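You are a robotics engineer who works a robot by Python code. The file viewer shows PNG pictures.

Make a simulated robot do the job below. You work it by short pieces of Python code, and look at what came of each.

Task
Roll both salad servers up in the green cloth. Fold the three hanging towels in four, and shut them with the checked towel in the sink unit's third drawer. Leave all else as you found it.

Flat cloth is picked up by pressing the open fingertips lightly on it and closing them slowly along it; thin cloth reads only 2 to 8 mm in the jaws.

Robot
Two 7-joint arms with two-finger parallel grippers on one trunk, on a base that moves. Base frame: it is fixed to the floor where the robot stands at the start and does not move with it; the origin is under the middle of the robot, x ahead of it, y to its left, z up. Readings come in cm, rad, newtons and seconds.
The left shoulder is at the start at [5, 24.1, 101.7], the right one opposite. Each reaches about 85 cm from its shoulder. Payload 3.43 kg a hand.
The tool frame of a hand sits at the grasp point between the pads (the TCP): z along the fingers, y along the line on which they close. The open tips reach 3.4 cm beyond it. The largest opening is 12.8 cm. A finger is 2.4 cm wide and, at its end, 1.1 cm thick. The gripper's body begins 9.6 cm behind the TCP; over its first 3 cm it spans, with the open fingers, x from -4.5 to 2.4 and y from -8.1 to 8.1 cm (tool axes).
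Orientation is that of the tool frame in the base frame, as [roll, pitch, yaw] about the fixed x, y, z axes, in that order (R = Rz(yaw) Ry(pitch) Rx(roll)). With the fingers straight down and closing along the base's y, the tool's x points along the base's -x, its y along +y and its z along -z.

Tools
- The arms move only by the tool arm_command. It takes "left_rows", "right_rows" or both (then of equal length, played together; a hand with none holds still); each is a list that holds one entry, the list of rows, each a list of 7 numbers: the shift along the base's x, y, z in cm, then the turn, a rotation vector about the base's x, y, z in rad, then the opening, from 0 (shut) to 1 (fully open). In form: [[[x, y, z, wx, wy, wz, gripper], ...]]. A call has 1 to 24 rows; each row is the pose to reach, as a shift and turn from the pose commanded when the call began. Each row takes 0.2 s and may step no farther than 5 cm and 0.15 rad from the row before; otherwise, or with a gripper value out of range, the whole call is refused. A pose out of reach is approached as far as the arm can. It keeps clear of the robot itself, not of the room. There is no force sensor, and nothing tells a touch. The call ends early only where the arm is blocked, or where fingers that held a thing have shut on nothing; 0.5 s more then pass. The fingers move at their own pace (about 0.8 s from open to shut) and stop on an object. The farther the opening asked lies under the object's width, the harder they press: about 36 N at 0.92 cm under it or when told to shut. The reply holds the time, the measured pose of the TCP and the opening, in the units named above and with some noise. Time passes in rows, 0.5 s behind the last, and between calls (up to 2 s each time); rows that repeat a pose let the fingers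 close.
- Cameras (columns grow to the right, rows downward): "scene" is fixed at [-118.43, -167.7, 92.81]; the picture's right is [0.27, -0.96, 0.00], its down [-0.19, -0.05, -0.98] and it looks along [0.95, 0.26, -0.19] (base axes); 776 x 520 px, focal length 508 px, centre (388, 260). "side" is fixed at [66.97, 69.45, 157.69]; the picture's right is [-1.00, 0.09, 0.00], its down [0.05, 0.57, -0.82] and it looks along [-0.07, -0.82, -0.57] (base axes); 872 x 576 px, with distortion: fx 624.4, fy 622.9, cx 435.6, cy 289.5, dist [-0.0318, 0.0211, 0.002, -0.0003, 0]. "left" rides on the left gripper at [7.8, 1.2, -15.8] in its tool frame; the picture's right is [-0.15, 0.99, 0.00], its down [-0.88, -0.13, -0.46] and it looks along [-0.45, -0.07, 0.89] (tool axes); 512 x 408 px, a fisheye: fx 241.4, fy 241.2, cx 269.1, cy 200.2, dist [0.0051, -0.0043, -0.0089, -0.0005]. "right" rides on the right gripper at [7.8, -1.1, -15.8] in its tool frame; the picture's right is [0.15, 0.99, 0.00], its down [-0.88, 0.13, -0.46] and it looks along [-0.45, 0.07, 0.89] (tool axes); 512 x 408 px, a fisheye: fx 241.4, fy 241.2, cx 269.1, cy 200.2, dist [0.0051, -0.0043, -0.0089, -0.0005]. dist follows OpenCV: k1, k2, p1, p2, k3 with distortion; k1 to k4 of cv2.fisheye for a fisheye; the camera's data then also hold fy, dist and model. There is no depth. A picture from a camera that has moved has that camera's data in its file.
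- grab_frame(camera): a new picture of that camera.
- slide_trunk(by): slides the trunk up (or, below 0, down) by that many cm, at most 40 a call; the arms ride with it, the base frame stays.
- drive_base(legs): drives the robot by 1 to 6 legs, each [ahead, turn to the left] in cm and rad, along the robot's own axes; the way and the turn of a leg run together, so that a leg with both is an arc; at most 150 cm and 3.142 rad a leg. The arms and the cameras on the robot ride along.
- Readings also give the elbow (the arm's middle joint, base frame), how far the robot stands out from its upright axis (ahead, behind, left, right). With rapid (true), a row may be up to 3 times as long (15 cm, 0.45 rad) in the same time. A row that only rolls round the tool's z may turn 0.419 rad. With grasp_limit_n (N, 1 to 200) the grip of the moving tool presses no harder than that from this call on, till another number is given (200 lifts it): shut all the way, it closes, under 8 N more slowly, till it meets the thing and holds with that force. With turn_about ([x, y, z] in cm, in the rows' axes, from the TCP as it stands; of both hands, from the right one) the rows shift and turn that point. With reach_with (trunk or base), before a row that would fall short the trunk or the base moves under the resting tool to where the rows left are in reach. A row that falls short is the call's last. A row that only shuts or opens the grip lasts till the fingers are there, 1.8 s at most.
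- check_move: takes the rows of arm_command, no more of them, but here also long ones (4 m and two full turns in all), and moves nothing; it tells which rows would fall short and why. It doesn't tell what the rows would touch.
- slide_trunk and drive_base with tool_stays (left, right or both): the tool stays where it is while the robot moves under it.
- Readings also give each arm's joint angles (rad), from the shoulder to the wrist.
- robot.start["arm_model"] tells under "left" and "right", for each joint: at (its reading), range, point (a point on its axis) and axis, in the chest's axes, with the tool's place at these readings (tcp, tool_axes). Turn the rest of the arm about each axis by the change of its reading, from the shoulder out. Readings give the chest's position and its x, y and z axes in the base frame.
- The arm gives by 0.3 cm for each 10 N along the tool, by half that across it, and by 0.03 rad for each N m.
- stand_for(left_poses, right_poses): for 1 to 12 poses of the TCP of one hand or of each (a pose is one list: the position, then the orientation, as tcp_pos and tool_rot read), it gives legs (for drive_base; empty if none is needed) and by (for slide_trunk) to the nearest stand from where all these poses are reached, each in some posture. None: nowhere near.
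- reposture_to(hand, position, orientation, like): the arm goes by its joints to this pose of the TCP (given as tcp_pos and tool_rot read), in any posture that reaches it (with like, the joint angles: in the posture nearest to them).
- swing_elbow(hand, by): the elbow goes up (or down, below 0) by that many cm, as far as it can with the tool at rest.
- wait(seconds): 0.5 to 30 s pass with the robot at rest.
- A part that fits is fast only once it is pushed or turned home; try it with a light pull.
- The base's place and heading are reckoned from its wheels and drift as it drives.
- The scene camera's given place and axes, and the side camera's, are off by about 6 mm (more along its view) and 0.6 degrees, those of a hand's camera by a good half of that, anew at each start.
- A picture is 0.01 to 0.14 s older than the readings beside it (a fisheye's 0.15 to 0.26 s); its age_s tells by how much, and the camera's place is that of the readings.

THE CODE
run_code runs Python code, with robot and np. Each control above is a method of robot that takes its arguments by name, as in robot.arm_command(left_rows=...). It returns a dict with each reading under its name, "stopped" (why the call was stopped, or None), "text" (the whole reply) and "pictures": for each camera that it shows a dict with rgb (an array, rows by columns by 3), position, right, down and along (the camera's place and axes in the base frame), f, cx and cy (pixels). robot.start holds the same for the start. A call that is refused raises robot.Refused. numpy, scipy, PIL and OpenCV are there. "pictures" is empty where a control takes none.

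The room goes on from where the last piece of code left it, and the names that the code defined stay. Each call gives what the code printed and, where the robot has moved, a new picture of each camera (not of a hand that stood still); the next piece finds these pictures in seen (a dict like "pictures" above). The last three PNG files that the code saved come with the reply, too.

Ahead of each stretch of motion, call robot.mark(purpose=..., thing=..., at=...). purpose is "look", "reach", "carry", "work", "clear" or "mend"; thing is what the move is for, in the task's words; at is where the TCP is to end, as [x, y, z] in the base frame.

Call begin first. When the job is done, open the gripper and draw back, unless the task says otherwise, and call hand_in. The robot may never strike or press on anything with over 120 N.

Request:
begin()

```text
The code runs in /workdir/runs/start0.
time: 0.0
left_tcp_pos: [43.53, 6.69, 68.82]
left_tool_rot: [3.142, 0.0, -3.142]
left_grip_width: 12.79
left_joint angles: [1.129, 0.393, -1.314, 1.7, 1.176, -1.691, 1.229]
left_elbow: [31.8, 34.2, 89.6]
right_tcp_pos: [42.82, -30.55, 67.04]
right_tool_rot: [-3.14, 0.0, 3.142]
right_grip_width: 12.79
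right_joint angles: [0.593, 0.859, -0.641, 1.85, 1.031, -1.794, 0.642]
right_elbow: [18.2, -46.8, 85.0]
trunk travel left (down, up): [-18.8, 21.3]
robot x, y, heading: [0.2, -0.01, -0.001]
stands out: [48.0, 28.0, 40.0, 54.0]
chest position: [0.0, 0.0, 101.66]
chest axes: [[1.0, 0.0, 0.0], [0.0, 1.0, 0.0], [0.0, 0.0, 1.0]]
at 0 s; pictures: scene, right, left, side
```

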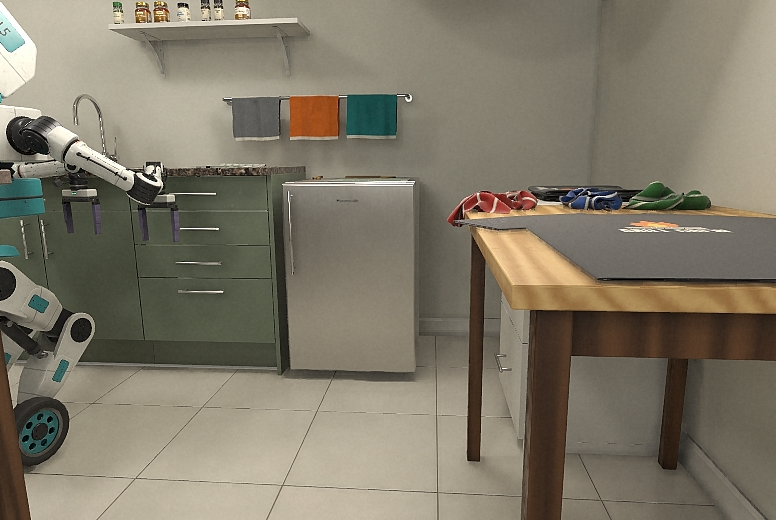

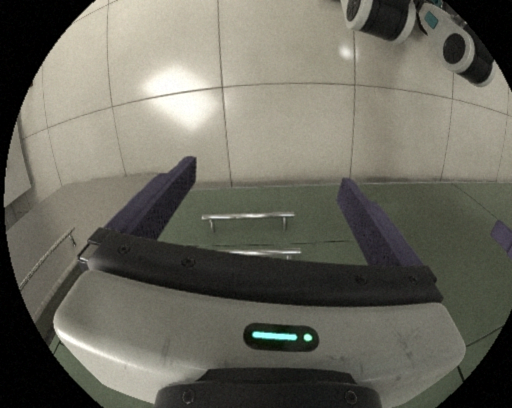

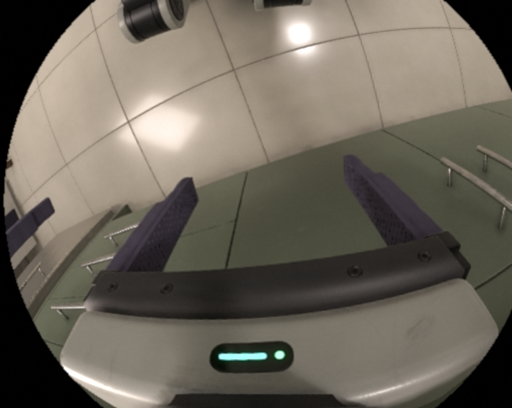

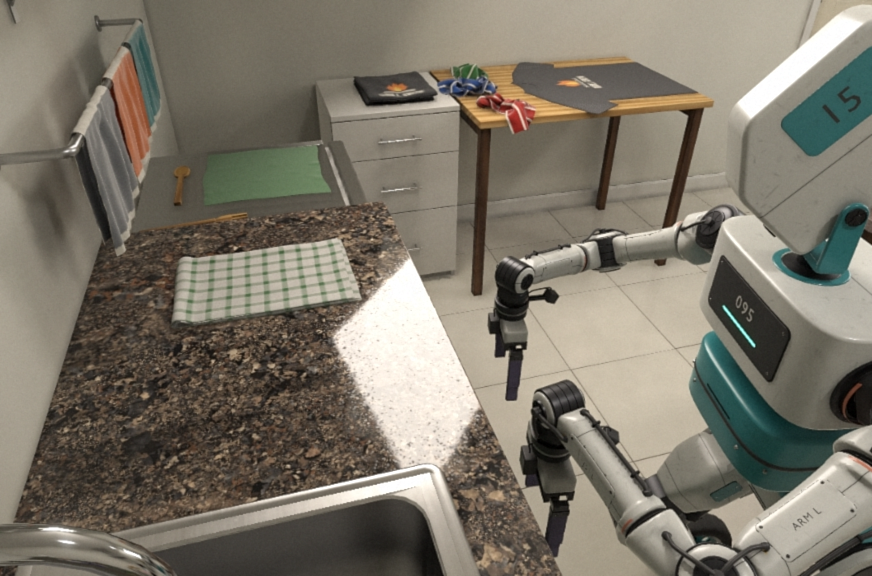

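```python
import numpy as np, cv2, os
from PIL import Image
s=robot.start
print(s.keys())
for k,v in s.items():
    if k not in('pictures','text'): print(k,v)
for c,p in s['pictures'].items():
    print(c,{k:(v if k!='rgb' else v.shape) for k,v in p.items()})
def save(img,name,box=None,scale=3):
    im=Image.fromarray(img)
    if box: im=im.crop(box)
    im=im.resize((int(im.width*scale),int(im.height*scale)),Image.LANCZOS)
    im.save(name)
save(s['pictures']['side']['rgb'],'a.png',(60,0,460,350),3.5)
save(s['pictures']['scene']['rgb'],'b.png',(100,60,460,400),3.5)
print(os.getcwd(), os.listdir('.'))
```

```text
dict_keys(['stopped', 'text', 'time', 'left_tcp_pos', 'left_tool_rot', 'left_grip_width', 'left_joint angles', 'left_elbow', 'right_tcp_pos', 'right_tool_rot', 'right_grip_width', 'right_joint angles', 'right_elbow', 'trunk travel left (down, up)', 'robot x, y, heading', 'stands out', 'chest position', 'chest axes', 'pictures', 'arm_model'])
stopped None
time 0.0
left_tcp_pos [43.53, 6.69, 68.82]
left_tool_rot [3.142, 0.0, -3.142]
left_grip_width 12.79
left_joint angles [1.129, 0.393, -1.314, 1.7, 1.176, -1.691, 1.229]
left_elbow [31.8, 34.2, 89.6]
right_tcp_pos [42.82, -30.55, 67.04]
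right_tool_rot [-3.14, 0.0, 3.142]
right_grip_width 12.79
right_joint angles [0.593, 0.859, -0.641, 1.85, 1.031, -1.794, 0.642]
right_elbow [18.2, -46.8, 85.0]
trunk travel left (down, up) [-18.8, 21.3]
robot x, y, heading [0.2, -0.01, -0.001]
stands out [48.0, 28.0, 40.0, 54.0]
chest position [0.0, 0.0, 101.66]
chest axes [[1.0, 0.0, 0.0], [0.0, 1.0, 0.0], [0.0, 0.0, 1.0]]
arm_model {'left': {'at': [1.12905, 0.3934, -1.31423, 1.69925, 1.17565, -1.69192, 1.22854], 'range': [[-1.15192, 2.96706], [-0.40143, 2.56563], [-2.56563, 2.56563], [0.03491, 2.51327], [-2.86234, 2.86234], [-2.00713, 2.00713], [-3.00197, 3.00197]], 'point': [[5.0, 17.67, 0.0], [5.0, 24.11, 0.0], [12.77, 27.68, -3.67], [31.77, 34.21, -12.1], [36.74, 25.77, -11.7], [43.53, 6.69, -9.24], [43.53, 6.69, -14.74]], 'axis': [[0.0, -1.0, 0.0], [0.4275, 0.0, 0.904], [-0.835, -0.3833, 0.3948], [-0.3255, -0.2343, -0.916], [-0.3331, 0.9351, -0.1208], [-0.942, -0.3355, 0.0003], [0.0003, 0.0001, 1.0]], 'slides': [False, False, False, False, False, False, False], 'tcp': [43.53, 6.69, -32.84], 'tool_axes': [[-1.0, 0.0001, 0.0003], [0.0001, 1.0, -0.0001], [-0.0003, -0.0001, -1.0]]}, 'right': {'at': [0.59376, 0.85853, -0.63984, 1.8504, 1.03097, -1.79402, 0.64176], 'range': [[-1.15192, 2.96706], [-0.40143, 2.56563], [-2.56563, 2.56563], [0.03491, 2.51327], [-2.86234, 2.86234], [-2.00713, 2.00713], [-3.00197, 3.00197]], 'point': [[5.0, -17.68, 0.0], [5.0, -24.12, 0.0], [8.4, -31.15, -5.04], [18.17, -46.8, -16.65], [26.88, -42.43, -15.53], [42.81, -30.52, -11.02], [42.82, -30.52, -16.52]], 'axis': [[0.0, -1.0, 0.0], [-0.8289, 0.0, -0.5594], [0.3656, -0.7568, -0.5418], [0.1553, -0.5243, 0.8373], [0.7812, 0.584, 0.2208], [0.5985, -0.8011, 0.0012], [0.0003, -0.0013, -1.0]], 'slides': [False, False, False, False, False, False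, False], 'tcp': [42.82, -30.55, -34.62], 'tool_axes': [[-1.0, 0.0002, -0.0003], [0.0002, 1.0, -0.0013], [0.0003, -0.0013, -1.0]]}}
scene {'position': array([-118.43, -167.7 ,   92.81]), 'right': array([ 0.2671, -0.9637,  0.    ]), 'down': array([-0.187 , -0.0518, -0.981 ]), 'along': array([ 0.9453,  0.2621, -0.194 ]), 'f': 507.5, 'cx': 388.0, 'cy': 260.0, 'age_s': 0.072, 'rgb': (520, 776, 3)}
right {'position': array([ 35.02, -31.68,  82.99]), 'right': array([-0.148 ,  0.9889, -0.0022]), 'down': array([0.8806, 0.1329, 0.4548]), 'along': array([ 0.4501,  0.0654, -0.8906]), 'f': 241.4, 'cx': 269.1, 'cy': 200.2, 'fy': 241.2, 'dist': array([ 0.0051, -0.0043, -0.0089, -0.0005]), 'model': 'fisheye', 'age_s': 0.189, 'rgb': (408, 512, 3)}
left {'position': array([35.74,  7.86, 84.71]), 'right': array([ 0.1447,  0.9895, -0.0013]), 'down': array([ 0.8814, -0.1283,  0.4546]), 'along': array([ 0.4497, -0.0669, -0.8907]), 'f': 241.4, 'cx': 269.1, 'cy': 200.2, 'fy': 241.2, 'dist': array([ 0.0051, -0.0043, -0.0089, -0.0005]), 'model': 'fisheye', 'age_s': 0.258, 'rgb': (408, 512, 3)}
side {'position': array([ 66.97,  69.45, 157.69]), 'right': array([-0.9961,  0.0881,  0.    ]), 'down': array([ 0.0501,  0.5664, -0.8226]), 'along': array([-0.0725, -0.8194, -0.5686]), 'f': 624.4, 'cx': 435.6, 'cy': 289.5, 'fy': 622.9, 'dist': array([-0.0318,  0.0211,  0.002 , -0.0003,  0.    ]), 'model': 'radial', 'age_s': 0.093, 'rgb': (576, 872, 3)}
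/workdir/runs/start0 ['now.json', '.link', '.new', 'a.png', '.mark', '.shown', 'printed.txt', 'pics', 'b.png']
at 0 s; pictures: a.png, b.png
```

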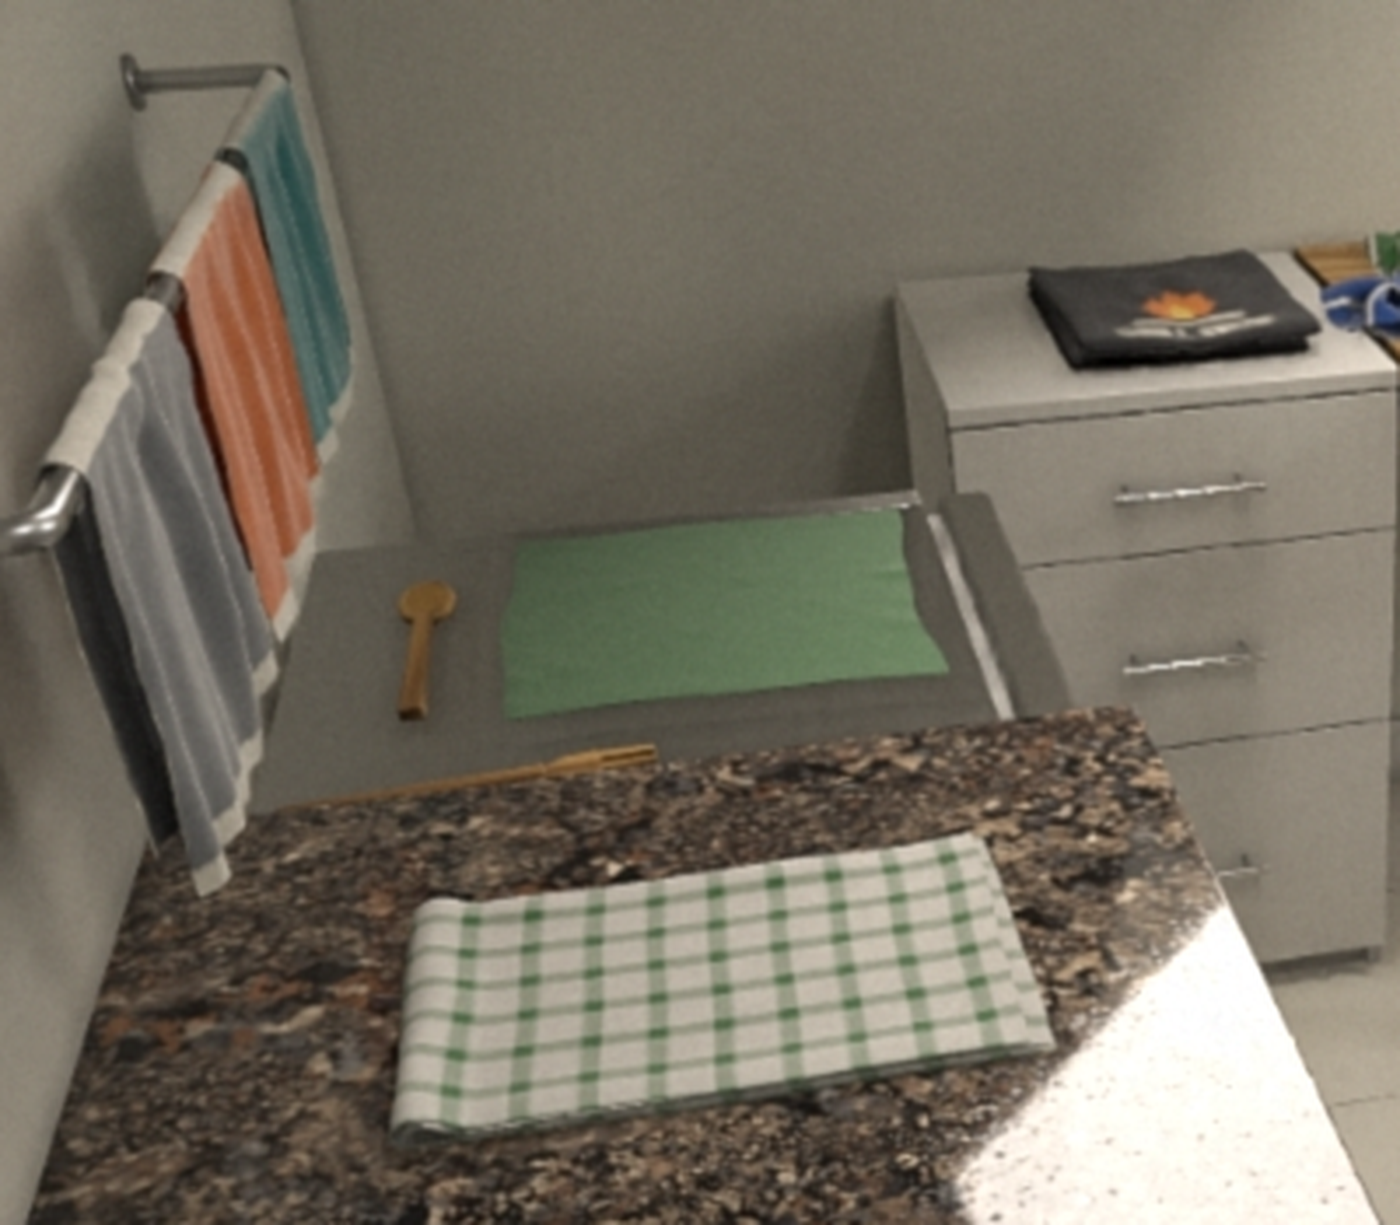

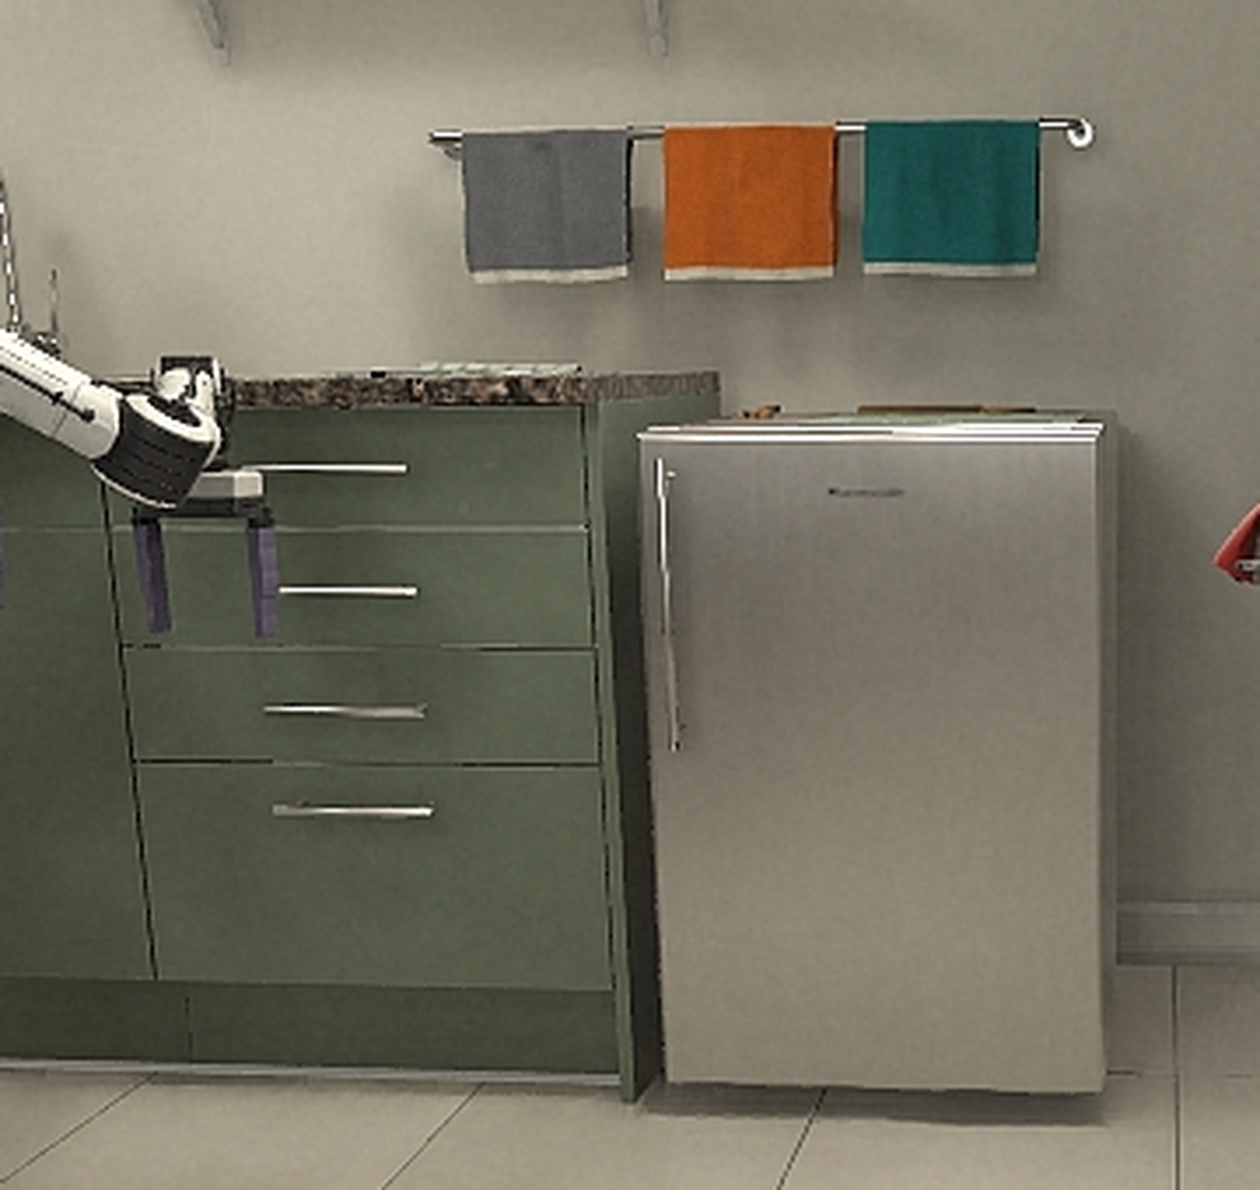

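```python
open('lib.py','w').write('''
import numpy as np, cv2
from PIL import Image, ImageDraw
from scipy.spatial.transform import Rotation as Rot
def axes(p):
    R=np.array([p['right'],p['down'],p['along']],float)
    u,_,vt=np.linalg.svd(R); return u@vt
def Kmat(p): return np.array([[p['f'],0,p['cx']],[0,p.get('fy',p['f']),p['cy']],[0,0,1.]])
def ray(p,uv):
    uv=np.array(uv,float).reshape(-1,1,2); m=p.get('model')
    if m=='fisheye':
        x=(uv[:,0,0]-p['cx'])/p['f']; y=(uv[:,0,1]-p['cy'])/p['fy']; td=np.hypot(x,y); t=td.copy(); k=p['dist']
        for i in range(30):
            f=t*(1+k[0]*t**2+k[1]*t**4+k[2]*t**6+k[3]*t**8)-td
            df=1+3*k[0]*t**2+5*k[1]*t**4+7*k[2]*t**6+9*k[3]*t**8
            t=t-f/df
        s=np.sin(t)/np.maximum(td,1e-9)
        d=np.stack([x*s,y*s,np.cos(t)],1)
    else:
        n=cv2.undistortPoints(uv,Kmat(p),np.array(p['dist'],float) if m else None)[:,0]
        d=np.c_[n,np.ones(len(n))]
    d=d@axes(p); d/=np.linalg.norm(d,axis=1,keepdims=True)
    return d[0] if len(d)==1 else d
def proj(p,X):
    X=np.array(X,float).reshape(-1,3); c=(X-p['position'])@axes(p).T; m=p.get('model')
    if m=='fisheye':
        r=np.hypot(c[:,0],c[:,1]); t=np.arctan2(r,c[:,2]); k=p['dist']
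        td=t*(1+k[0]*t**2+k[1]*t**4+k[2]*t**6+k[3]*t**8); s=td/np.maximum(r,1e-9)
        o=np.c_[p['f']*c[:,0]*s+p['cx'],p['fy']*c[:,1]*s+p['cy']]
    else:
        o=cv2.projectPoints(c,np.zeros(3),np.zeros(3),Kmat(p),np.array(p['dist'],float) if m else None)[0][:,0]
    return o[0] if len(o)==1 else o
def onz(p,uv,z):
    d=ray(p,uv); o=np.array(p['position'])
    return o+d*((z-o[2])/d[...,2])[...,None]
def onplane(p,uv,n,c):
    d=ray(p,uv); o=np.array(p['position']); n=np.array(n,float)
    return o+d*((c-o@n)/(d@n))[...,None]
def tri(*obs):
    A=np.zeros((3,3)); b=np.zeros(3); L=[]
    for p,uv in obs:
        d=ray(p,uv); o=np.array(p['position']); M=np.eye(3)-np.outer(d,d); A+=M; b+=M@o; L.append((M,o))
    X=np.linalg.solve(A,b)
    return X.round(2),[round(float(np.linalg.norm(M@(X-o))),2) for M,o in L]
def save(img,name,box=None,scale=3,grid=0,pts=None):
    if isinstance(img,dict): img=img['rgb']
    im=Image.fromarray(img)
    if box is None: box=(0,0,im.width,im.height)
    im=im.crop(box); im=im.resize((int(im.width*scale),int(im.height*scale)),Image.BICUBIC)
    d=ImageDraw.Draw(im)
    if grid:
        for u in range((box[0]//grid+1)*grid,box[2],grid):
            x=(u+.5-box[0])*scale; d.line([x,0,x,8],fill=(255,255,0)); d.text((x+2,8),str(u),fill=(255,255,0))
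            for v in range((box[1]//grid+1)*grid,box[3],grid):
                y=(v+.5-box[1])*scale; d.line([x-2,y,x+2,y],fill=(0,255,255)); d.line([x,y-2,x,y+2],fill=(0,255,255))
        for v in range((box[1]//grid+1)*grid,box[3],grid):
            y=(v+.5-box[1])*scale; d.line([0,y,8,y],fill=(255,255,0)); d.text((10,y-5),str(v),fill=(255,255,0))
    if pts is not None:
        for u,v in np.array(pts).reshape(-1,2):
            x=(u+.5-box[0])*scale;y=(v+.5-box[1])*scale; d.ellipse([x-3,y-3,x+3,y+3],outline=(255,0,0))
    im.save(name)
''')
exec(open('lib.py').read())
np.set_printoptions(precision=2,suppress=True,linewidth=160)
P0=s['pictures']; SC=P0['scene']; SD=P0['side']
def sb(x,y): return (100+x/3.5-.5,60+y/3.5-.5)
def sa(x,y): return (60+x/3.5-.5,y/3.5-.5)
print('rail far end',tri((SC,sb(1082,122)),(SD,sa(280,72))))
print('rail far mount',tri((SC,sb(1080,133)),(SD,sa(130,80))))
print('rail near corner',tri((SC,sb(432,136)),(SD,sa(45,530))))
print('counter front corner',tri((SC,sb(596,374)),(SD,sa(1133,706))))
print('fridge door far corner',tri((SC,sb(1101,430)),(SD,sa(986,493))))
print('grey near bottom',tri((SC,sb(475,283)),(SD,sa(203,895))))
print('grey far bottom',tri((SC,sb(627,278)),(SD,sa(262,697))))
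print('orange near bottom',tri((SC,sb(666,280)),(SD,sa(282,643))))
print('teal far bottom',tri((SC,sb(1035,275)),(SD,sa(352,400))))
print('spoon end',tri((SC,sb(860,409)),(SD,sa(412,712))))
print('spoon head',tri((SC,sb(1035,409)),(SD,sa(428,582))))
save(SC,'a.png',(200,80,440,220),6,10)
save(SD,'b.png',(60,100,400,350),4.5,10)
```

```text
rail far end (array([ 128.79, -109.49,  123.8 ]), [0.33, 0.33])
rail far mount (array([ 138.73, -106.91,  123.76]), [0.56, 0.56])
rail near corner (array([111.66, -19.52, 122.99]), [0.53, 0.53])
counter front corner (array([ 67.64, -66.98,  89.98]), [0.22, 0.22])
fridge door far corner (array([  80.21, -123.34,   83.94]), [0.04, 0.04])
grey near bottom (array([112.6 , -24.44, 102.57]), [0.33, 0.33])
grey far bottom (array([116.42, -46.29, 102.91]), [0.03, 0.03])
orange near bottom (array([116.94, -52.27, 103.01]), [0.47, 0.47])
teal far bottom (array([ 127.14, -102.98,  102.2 ]), [0.95, 0.95])
spoon end (array([120.38, -79.74,  85.02]), [0.34, 0.34])
spoon head (array([ 125.12, -103.97,   85.06]), [0.31, 0.31])
at 0 s; pictures: a.png, b.png
```

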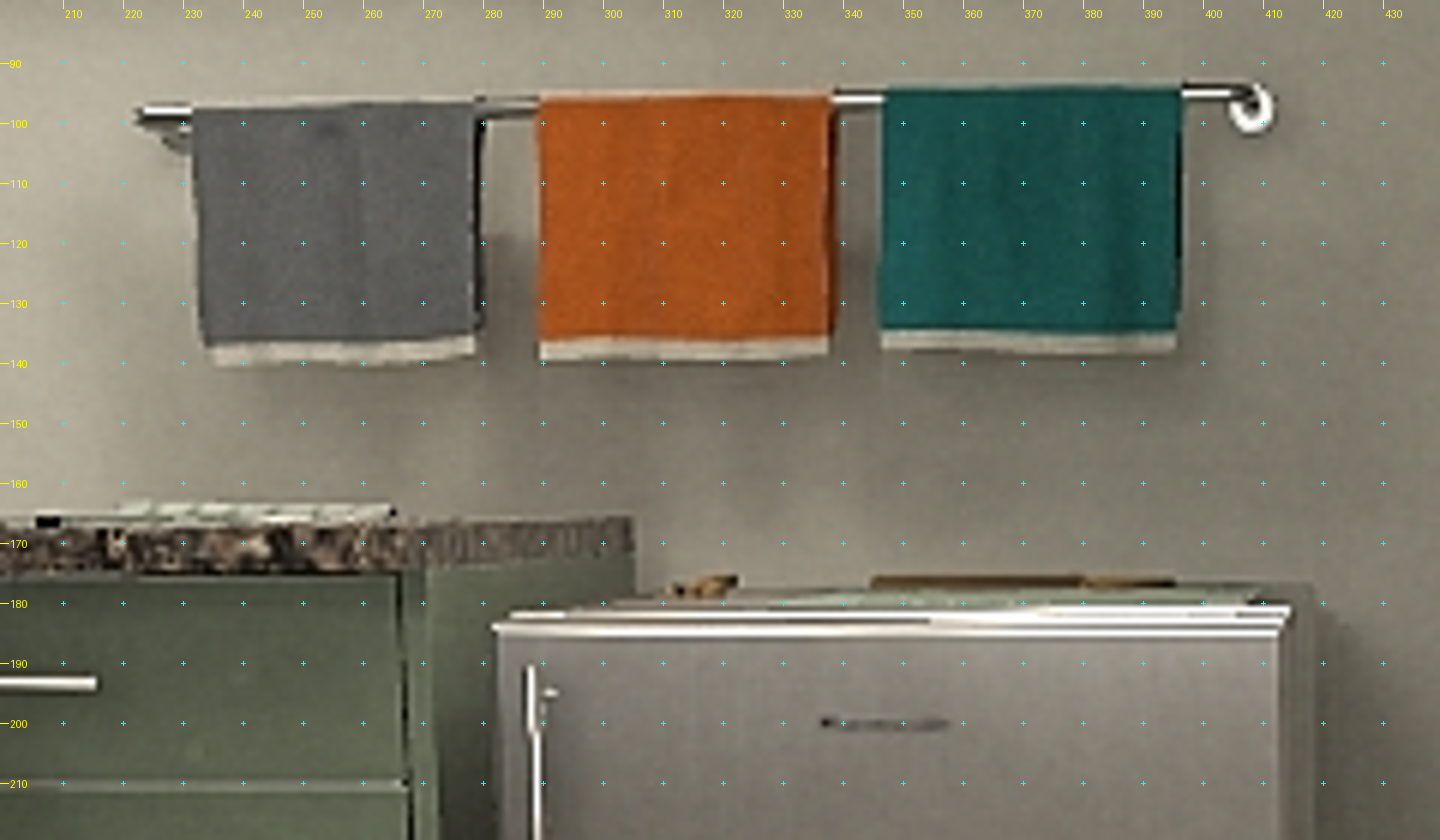

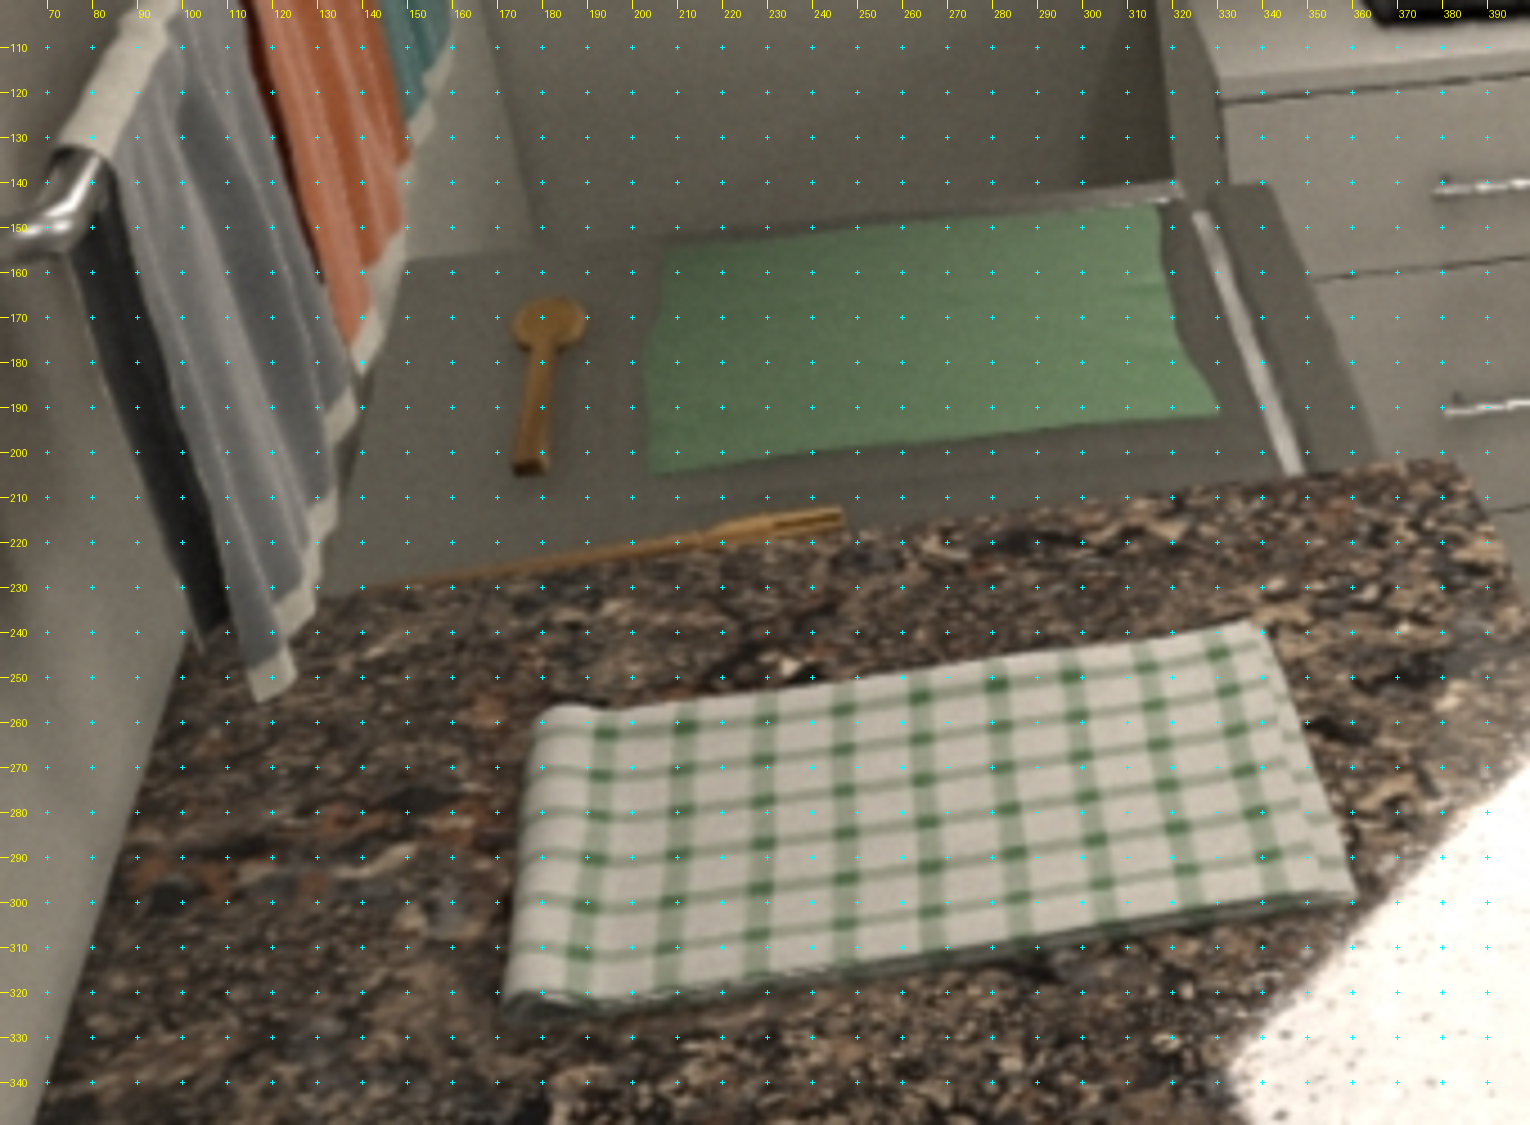

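```python
a=onz(SD,(383,202),90); b=onz(SD,(541,575),90); print(a,b,np.arctan2(a[0]-b[0],b[1]-a[1]))
a=onz(SD,(103,240),90); b=onz(SD,(17,523),90); print(a,b,np.arctan2(a[0]-b[0],b[1]-a[1]))
a=onz(SD,(383,202),90); b=onz(SD,(140,231.5),90); print(a,b,np.arctan2(b[1]-a[1],b[0]-a[0]))
TH=0.19
def RZ(t): return np.array([[np.cos(t),-np.sin(t),0],[np.sin(t),np.cos(t),0],[0,0,1]])
def room(X): return np.array(X)@RZ(TH)
def base(X): return np.array(X,float)@RZ(TH).T
for n,uv,z in [('counter front right',(383,202),90),('counter front',(541,575),90),('wall',(103,240),90),('wall2',(17,523),90),
 ('check1',(180,257),91.5),('check2',(338,238),91),('check3',(361,298),91),('check4',(171,324),91),
 ('green1',(207,153),84.5),('green2',(316,145),84.5),('green3',(330,191),84.5),('green4',(204,205),84.5),('green f mid',(321,172),84.5),
 ('fridge far front',(322,141),84.5),('door far',(342,141),84.5),('fridge far back',(150,157),84.5),
 ('spoon end',(177.5,203),85.5),('spoon tip',(182,166),85.3),('spoon l',(173.5,172),85.3),('spoon r',(189.5,171),85.3),('fork tip',(246,214),85.3),('fork h',(145,230),85.5),
 ('sink corner',(437,465),90),('sink edge',(130,528),90)]:
    print(n,room(onz(SD,uv,z)))
for X in [(128.79, -109.49,  123.8),(138.73, -106.91,  123.76),(111.66, -19.52, 122.99),(112.6 , -24.44, 102.57),(116.42, -46.29, 102.91),(116.94, -52.27, 103.01),(127.14, -102.98,  102.2)]: print(room(X))
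```

```text
[ 67.64 -66.05  90.  ] [51.36 30.57 90.  ] 0.16695713589742725
[128.7  -53.51  90.  ] [114.75  18.21  90.  ] 0.19199982189915438
[ 67.64 -66.05  90.  ] [121.73 -56.62  90.  ] 0.17261639881632931
counter front right [ 53.95 -77.64  90.  ]
counter front [56.21 20.32 90.  ]
wall [116.27 -76.85  90.  ]
wall2 [116.13  -3.79  90.  ]
check1 [ 99.21 -62.    91.5 ]
check2 [ 67.1  -61.61  91.  ]
check3 [ 66.36 -38.34  91.  ]
check4 [ 99.74 -39.76  91.  ]
green1 [  96.59 -136.     84.5 ]
green2 [  63.83 -133.01   84.5 ]
green3 [ 64.22 -98.83  84.5 ]
green4 [ 96.7  -99.74  84.5 ]
green f mid [  64.96 -111.96   84.5 ]
fridge far front [  61.59 -135.87   84.5 ]
door far [  55.51 -134.08   84.5 ]
fridge far back [ 113.16 -137.73   84.5 ]
spoon end [ 103.06 -100.75   85.5 ]
spoon tip [ 103.2 -125.8   85.3]
spoon l [ 105.32 -122.05   85.3 ]
spoon r [ 100.96 -121.46   85.3 ]
fork tip [ 86.3  -89.93  85.3 ]
fork h [109.76 -87.95  85.5 ]
sink corner [63.32  1.76 90.  ]
sink edge [102.44   0.81  90.  ]
[ 105.79 -131.84  123.8 ]
[ 116.04 -131.19  123.76]
[105.96 -40.26 122.99]
[105.96 -45.27 102.57]
[105.58 -67.44 102.91]
[104.96 -73.41 103.01]
[ 105.4  -125.14  102.2 ]
at 0 s; pictures: none, as the robot has not moved
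```

```python
print([m for m in dir(robot) if not m.startswith('_')])
def avg(cam,n=6):
    ims=[]
    for i in range(n):
        r=robot.grab_frame(camera=cam); p=r['pictures'][cam]; ims.append(p['rgb'].astype(float))
    p=dict(p); p['rgb']=np.mean(ims,0).round().astype(np.uint8); return p
r=robot.grab_frame(camera='side'); print(r['text'])
save(SC,'a.png',(0,150,300,480),4,10)
save(P0['right'],'b.png',None,2.5,20)
save(P0['left'],'c.png',None,2.5,20)
```

```text
['Refused', 'start']
taken
at 0 s; pictures: a.png, b.png, c.png
```

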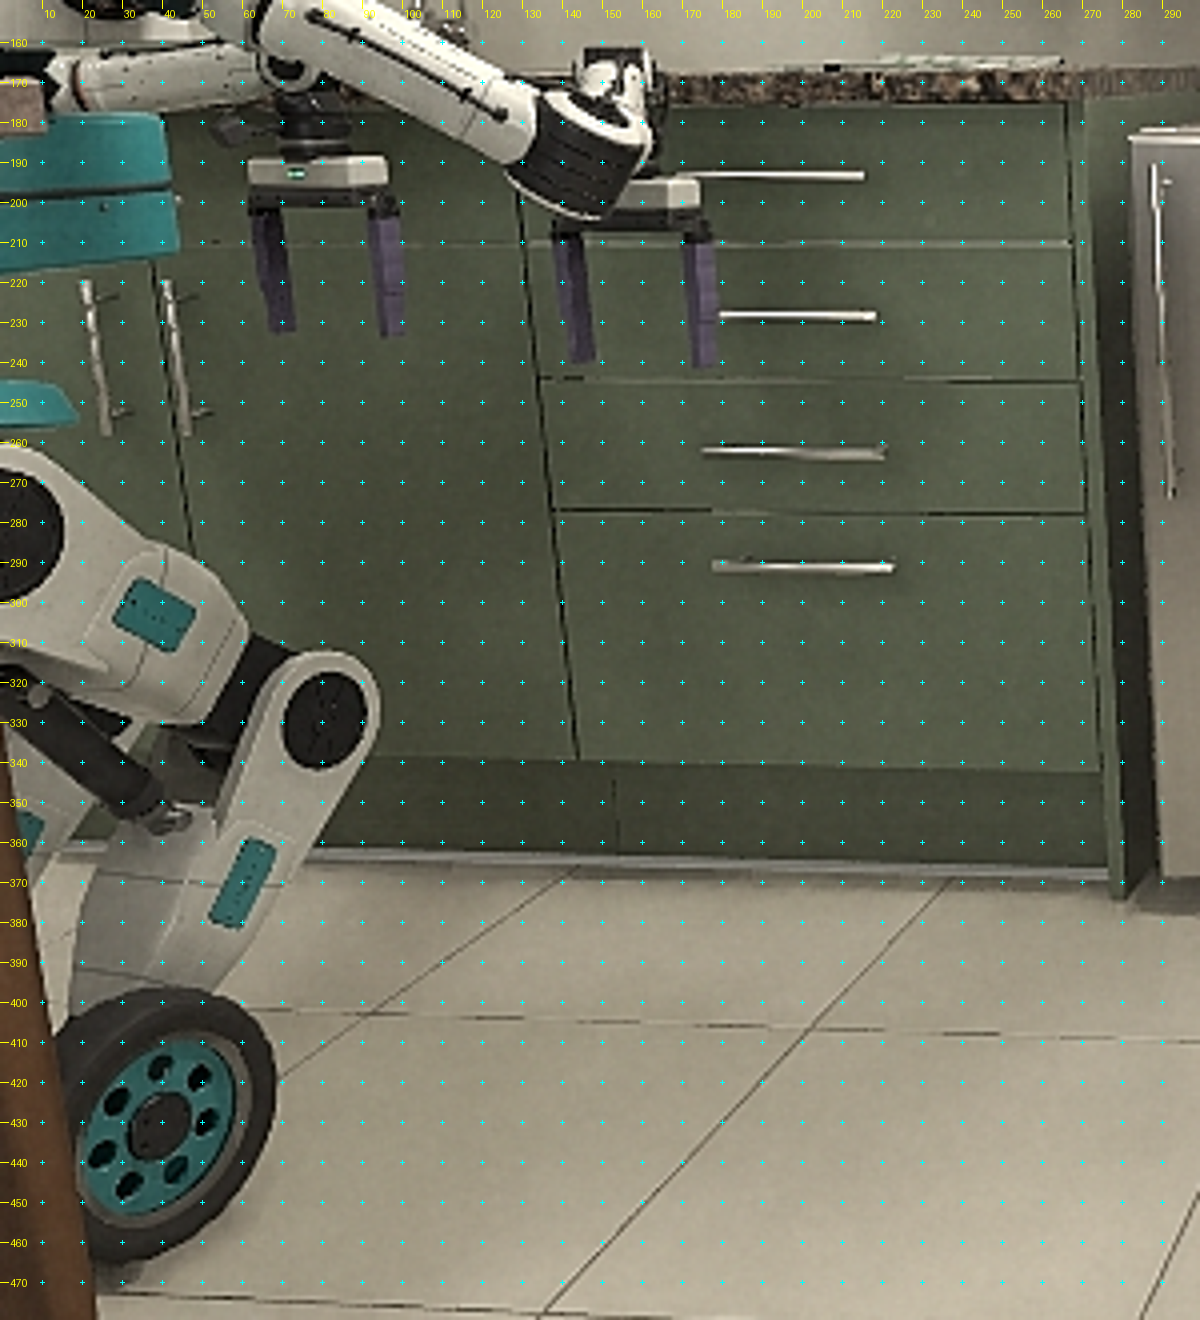

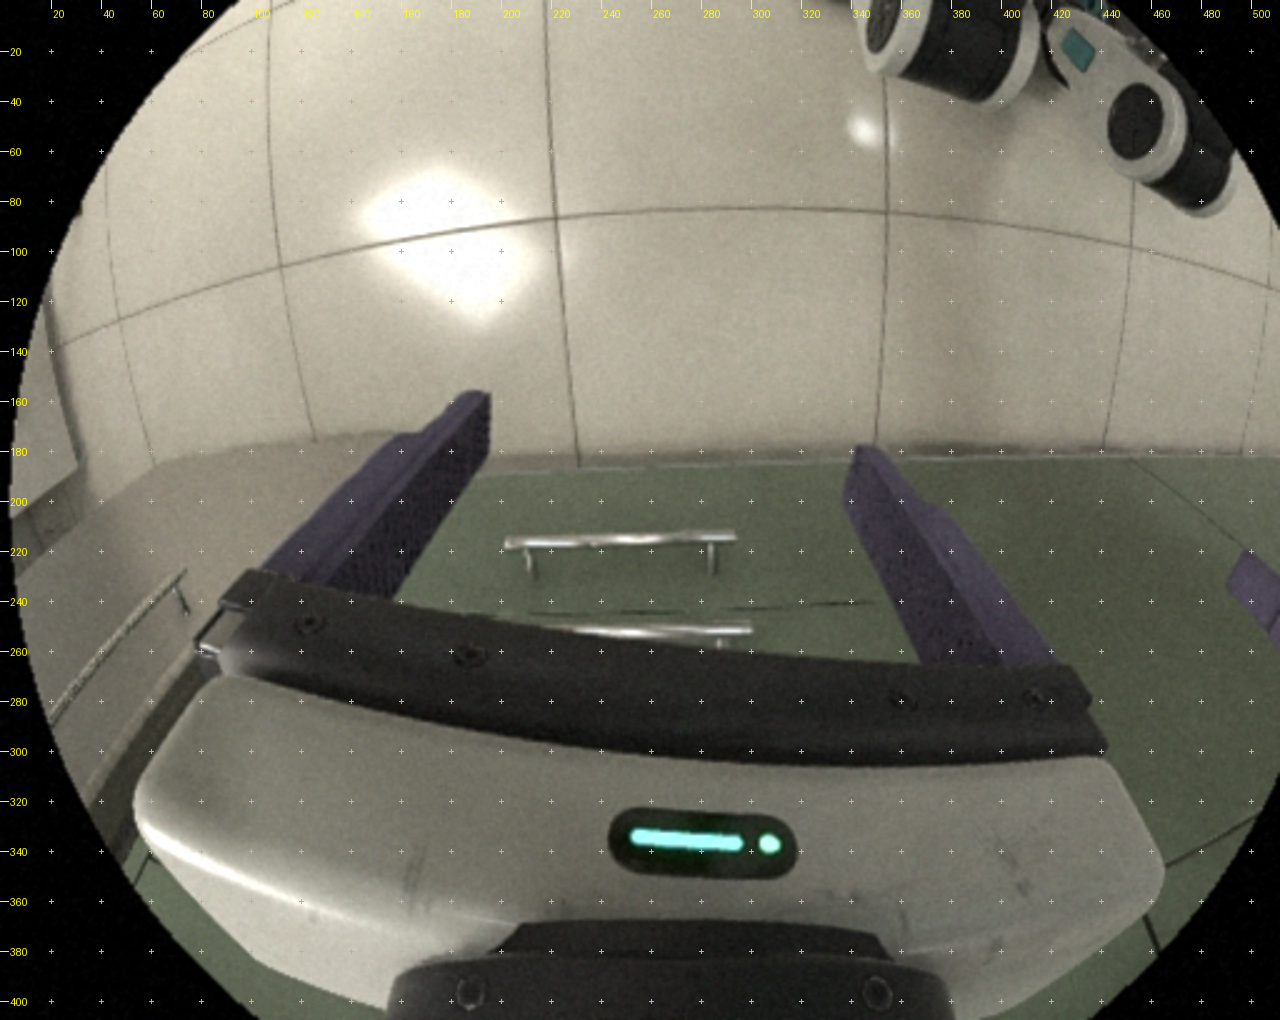

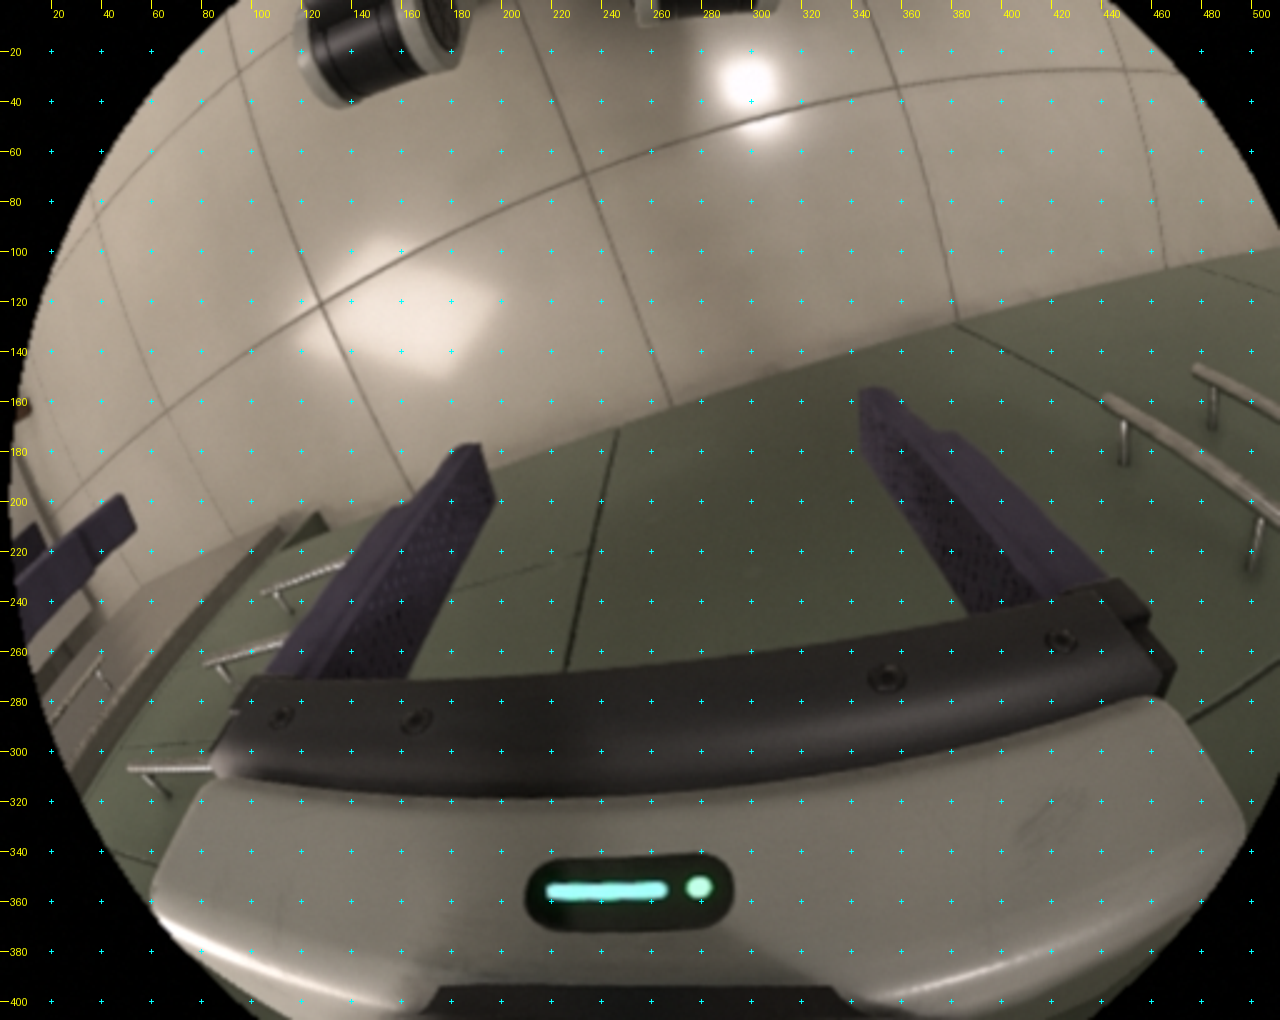

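```python
CR=P0['right']; CL=P0['left']
print('R knee outer centre',tri((SC,(80.5,329.5)),(CR,(353,5))))
print('R knee front outer',tri((CL,(120,24)),(CR,(349,25))))
print('R knee front inner',tri((CL,(180,22)),(CR,(405,37))))
print('wheel',onplane(SC,(39.5,430.5),(1,0,0),0), 'knee',onplane(SC,(80.5,329.5),(0,1,0),-21),onplane(SC,(94,326),(0,1,0),-21))
for n,o in [('h4 right',[(SC,(223,291)),(CR,(201.5,217)),(CL,(104,237))]),('h4 left',[(SC,(177.5,290.7)),(CR,(294,214))]),
  ('h3 right',[(SC,(220.7,262.5)),(CL,(81,265.5))]),('h3 left',[(SC,(175,262)),(CR,(300.5,251))]),('h2 right',[(SC,(218.5,228.3)),(CL,(50.5,307))]),
  ('drawer4 bottom left',[(SC,(144,339.5)),(CL,(247,171))]),('drawer3 bottom left',[(SC,(137.5,276.7)),(CL,(235,219.5))]),('door bottom',[(SC,(47.5,287)),(CL,(383,130))]),
  ('fridge handle bottom',[(SC,(292.5,274)),(CR,(73.5,227.5))]),('door handle1 bottom',[(SC,(46,258.3)),(CL,(441,158))]),('door handle2 bottom',[(SC,(26,258.3)),(CL,(476,146))])]:
    X,e=tri(*o); print(n,X,room(X),e)
# floor tile lines -> room angle
for cam,a,b in [(CR,(231,186),(218,2)),(CR,(350,177),(354,40)),(CR,(222,87),(452,97)),(CR,(112,106),(354,84)),(CL,(268,162),(210,10)),(CL,(383,128),(350,10)),(CL,(128,121),(450,28)),(SC,(437,340),(438,518)),(SC,(335,374),(267,518))]:
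    A=onz(cam,a,0);B=onz(cam,b,0); d=B-A; print(A,B,np.round(np.arctan2(d[1],d[0])%(np.pi/2),4))
# check fixed cams against finger tips
def tips(r,h):
    R=Rot.from_euler('xyz',r[h+'_tool_rot']).as_matrix(); t=np.array(r[h+'_tcp_pos']); w=r[h+'_grip_width']/2
    return np.array([t+R@np.array([sx*1.2,sy*(w+e),3.4]) for sy in(-1,1) for sx in(-1,1) for e in (0,1.1)])
T=np.r_[tips(s,'left'),tips(s,'right')]
save(SD,'a.png',(470,290,610,570),5,10,proj(SD,T))
save(SC,'b.png',(50,180,200,260),9,10,proj(SC,T))
save(CR,'c.png',(150,130,400,240),5,10,proj(CR,T))
```

```text
R knee outer centre (array([ 14.94, -18.97,  35.19]), [0.83, 0.83])
R knee front outer (array([ 17.82, -19.16,  39.97]), [2.83, 2.83])
R knee front inner (array([18.46, -7.18, 37.46]), [0.31, 0.31])
wheel [  0.   -14.15   4.11] knee [ 14.11 -21.    35.39] [ 19.74 -21.    34.82]
h4 right [ 64.28 -43.64  38.07] [ 54.88 -54.99  38.07] [0.54, 0.93, 0.63]
h4 left [ 61.34 -22.91  37.16] [ 55.91 -34.08  37.16] [0.77, 0.77]
h3 right [ 64.16 -44.32  50.7 ] [ 54.64 -55.64  50.7 ] [0.3, 0.3]
h3 left [ 61.68 -22.67  49.68] [ 56.29 -33.91  49.68] [0.72, 0.72]
h2 right [ 64.01 -44.51  65.55] [ 54.45 -55.8   65.55] [0.65, 0.65]
drawer4 bottom left [61.15 -3.35 13.12] [ 59.42 -14.84  13.12] [0.64, 0.64]
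drawer3 bottom left [61.18 -3.38 42.11] [ 59.44 -14.87  42.11] [0.51, 0.51]
door bottom [46.24 29.57 39.2 ] [50.99 20.31 39.2 ] [0.0, 0.0]
fridge handle bottom [ 68.16 -74.94  46.31] [ 52.78 -86.46  46.31] [0.16, 0.16]
door handle1 bottom [49.78 34.68 51.06] [55.43 24.65 51.06] [1.46, 1.46]
door handle2 bottom [47.69 43.32 51.33] [55.01 33.53 51.33] [1.54, 1.54]
[ 73.14 -40.73   0.  ] [  6.44 -53.28   0.  ] 0.1859
[62.49  3.52  0.  ] [12.62 -6.26  0.  ] 0.1936
[ 37.18 -47.49   0.  ] [19.32 40.87  0.  ] 0.1994
[ 45.52 -91.75   0.  ] [28.36 -3.44  0.  ] 0.1919
[62.85  3.38  0.  ] [ 3.92 -7.85  0.  ] 0.1882
[54.5  48.27  0.  ] [ 9.6  39.77  0.  ] 0.1872
[ 36.35 -47.8    0.  ] [10.8  86.24  0.  ] 0.1884
[ 132.23 -124.88    0.  ] [  -0.99 -148.84    0.  ] 0.1779
[ 77.64 -89.07   0.  ] [ -13.04 -105.34    0.  ] 0.1775
at 0 s; pictures: a.png, b.png, c.png
```

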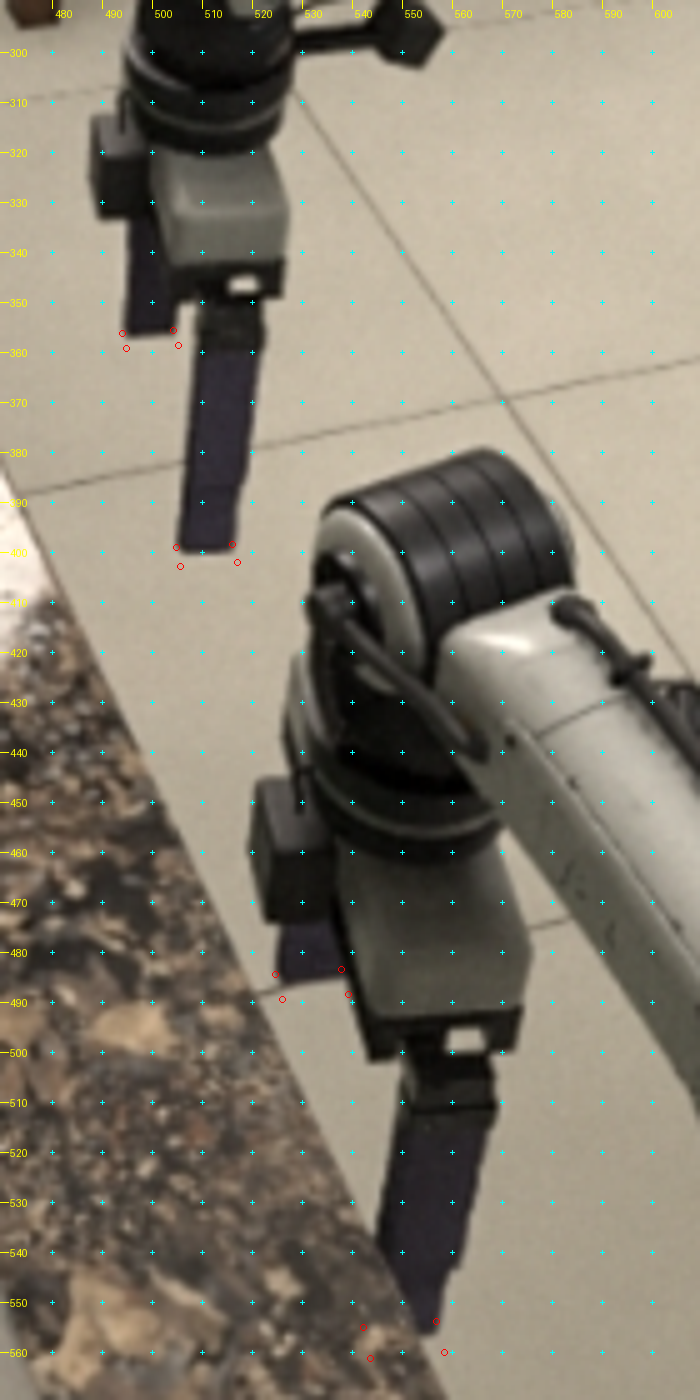

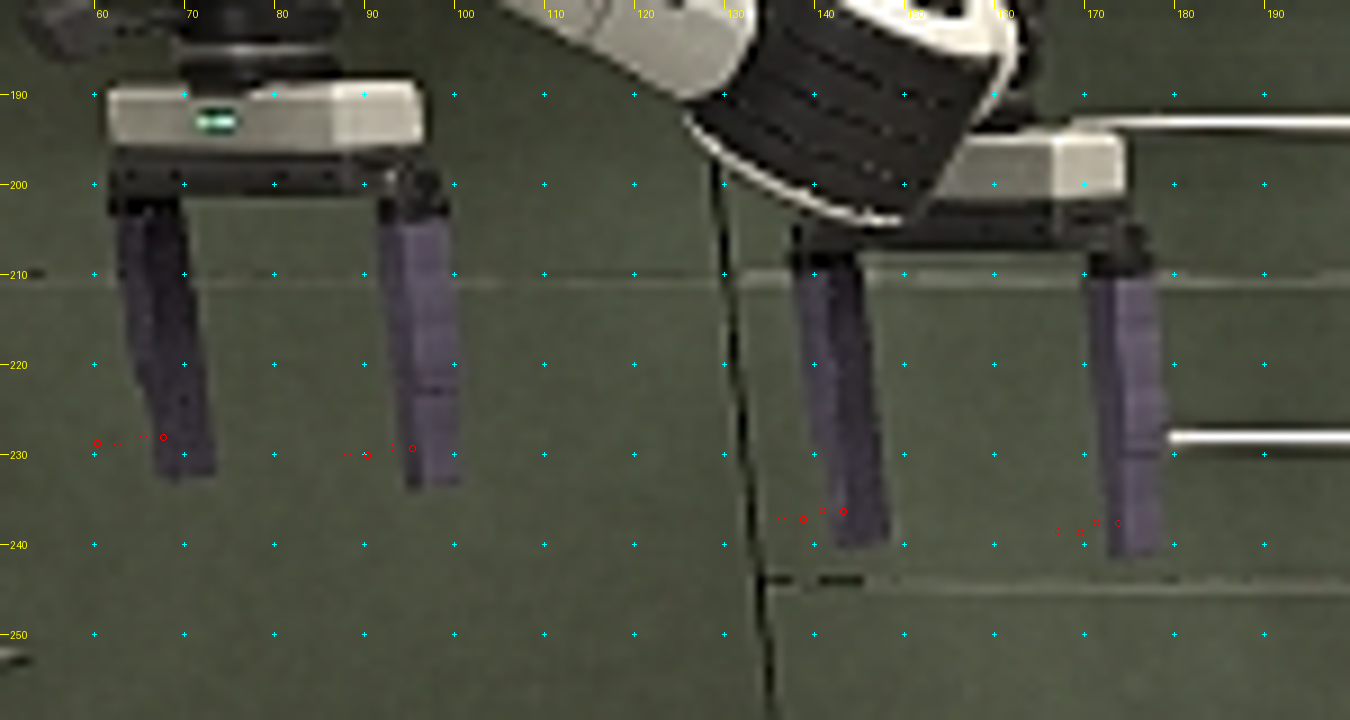

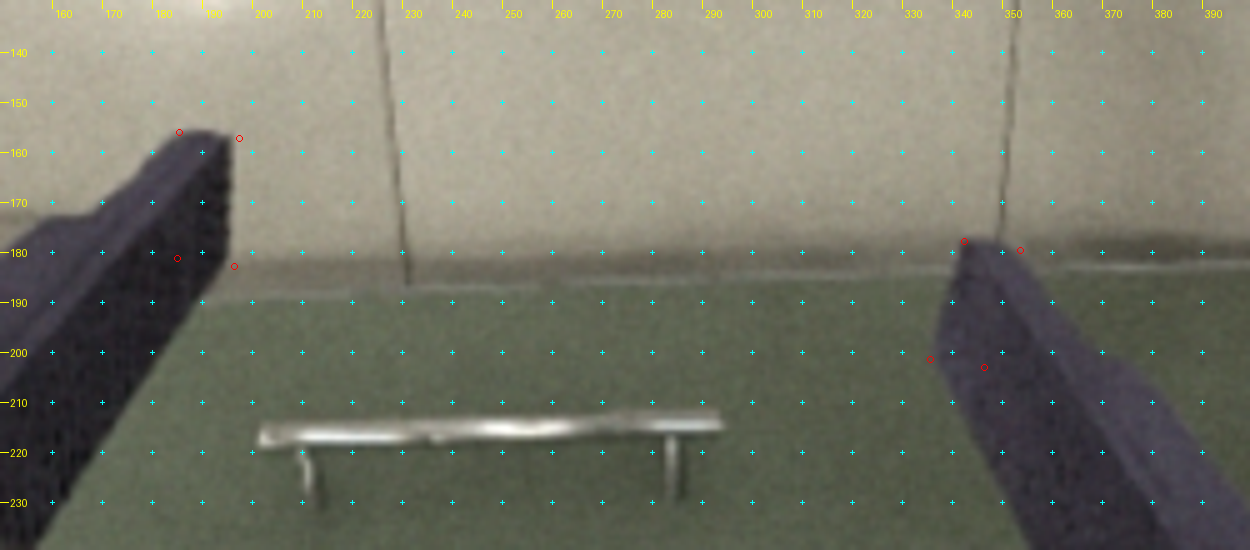

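```python
SCa=avg('scene',6); SDa=avg('side',6)
save(SDa,'a.png',(430,170,790,480),4,10)
save(SCa,'b.png',(0,320,480,520),3.2,10)
save(SDa,'c.png',(280,30,740,310),3.2,10)
```

```text
at 0 s; pictures: a.png, b.png, c.png
```

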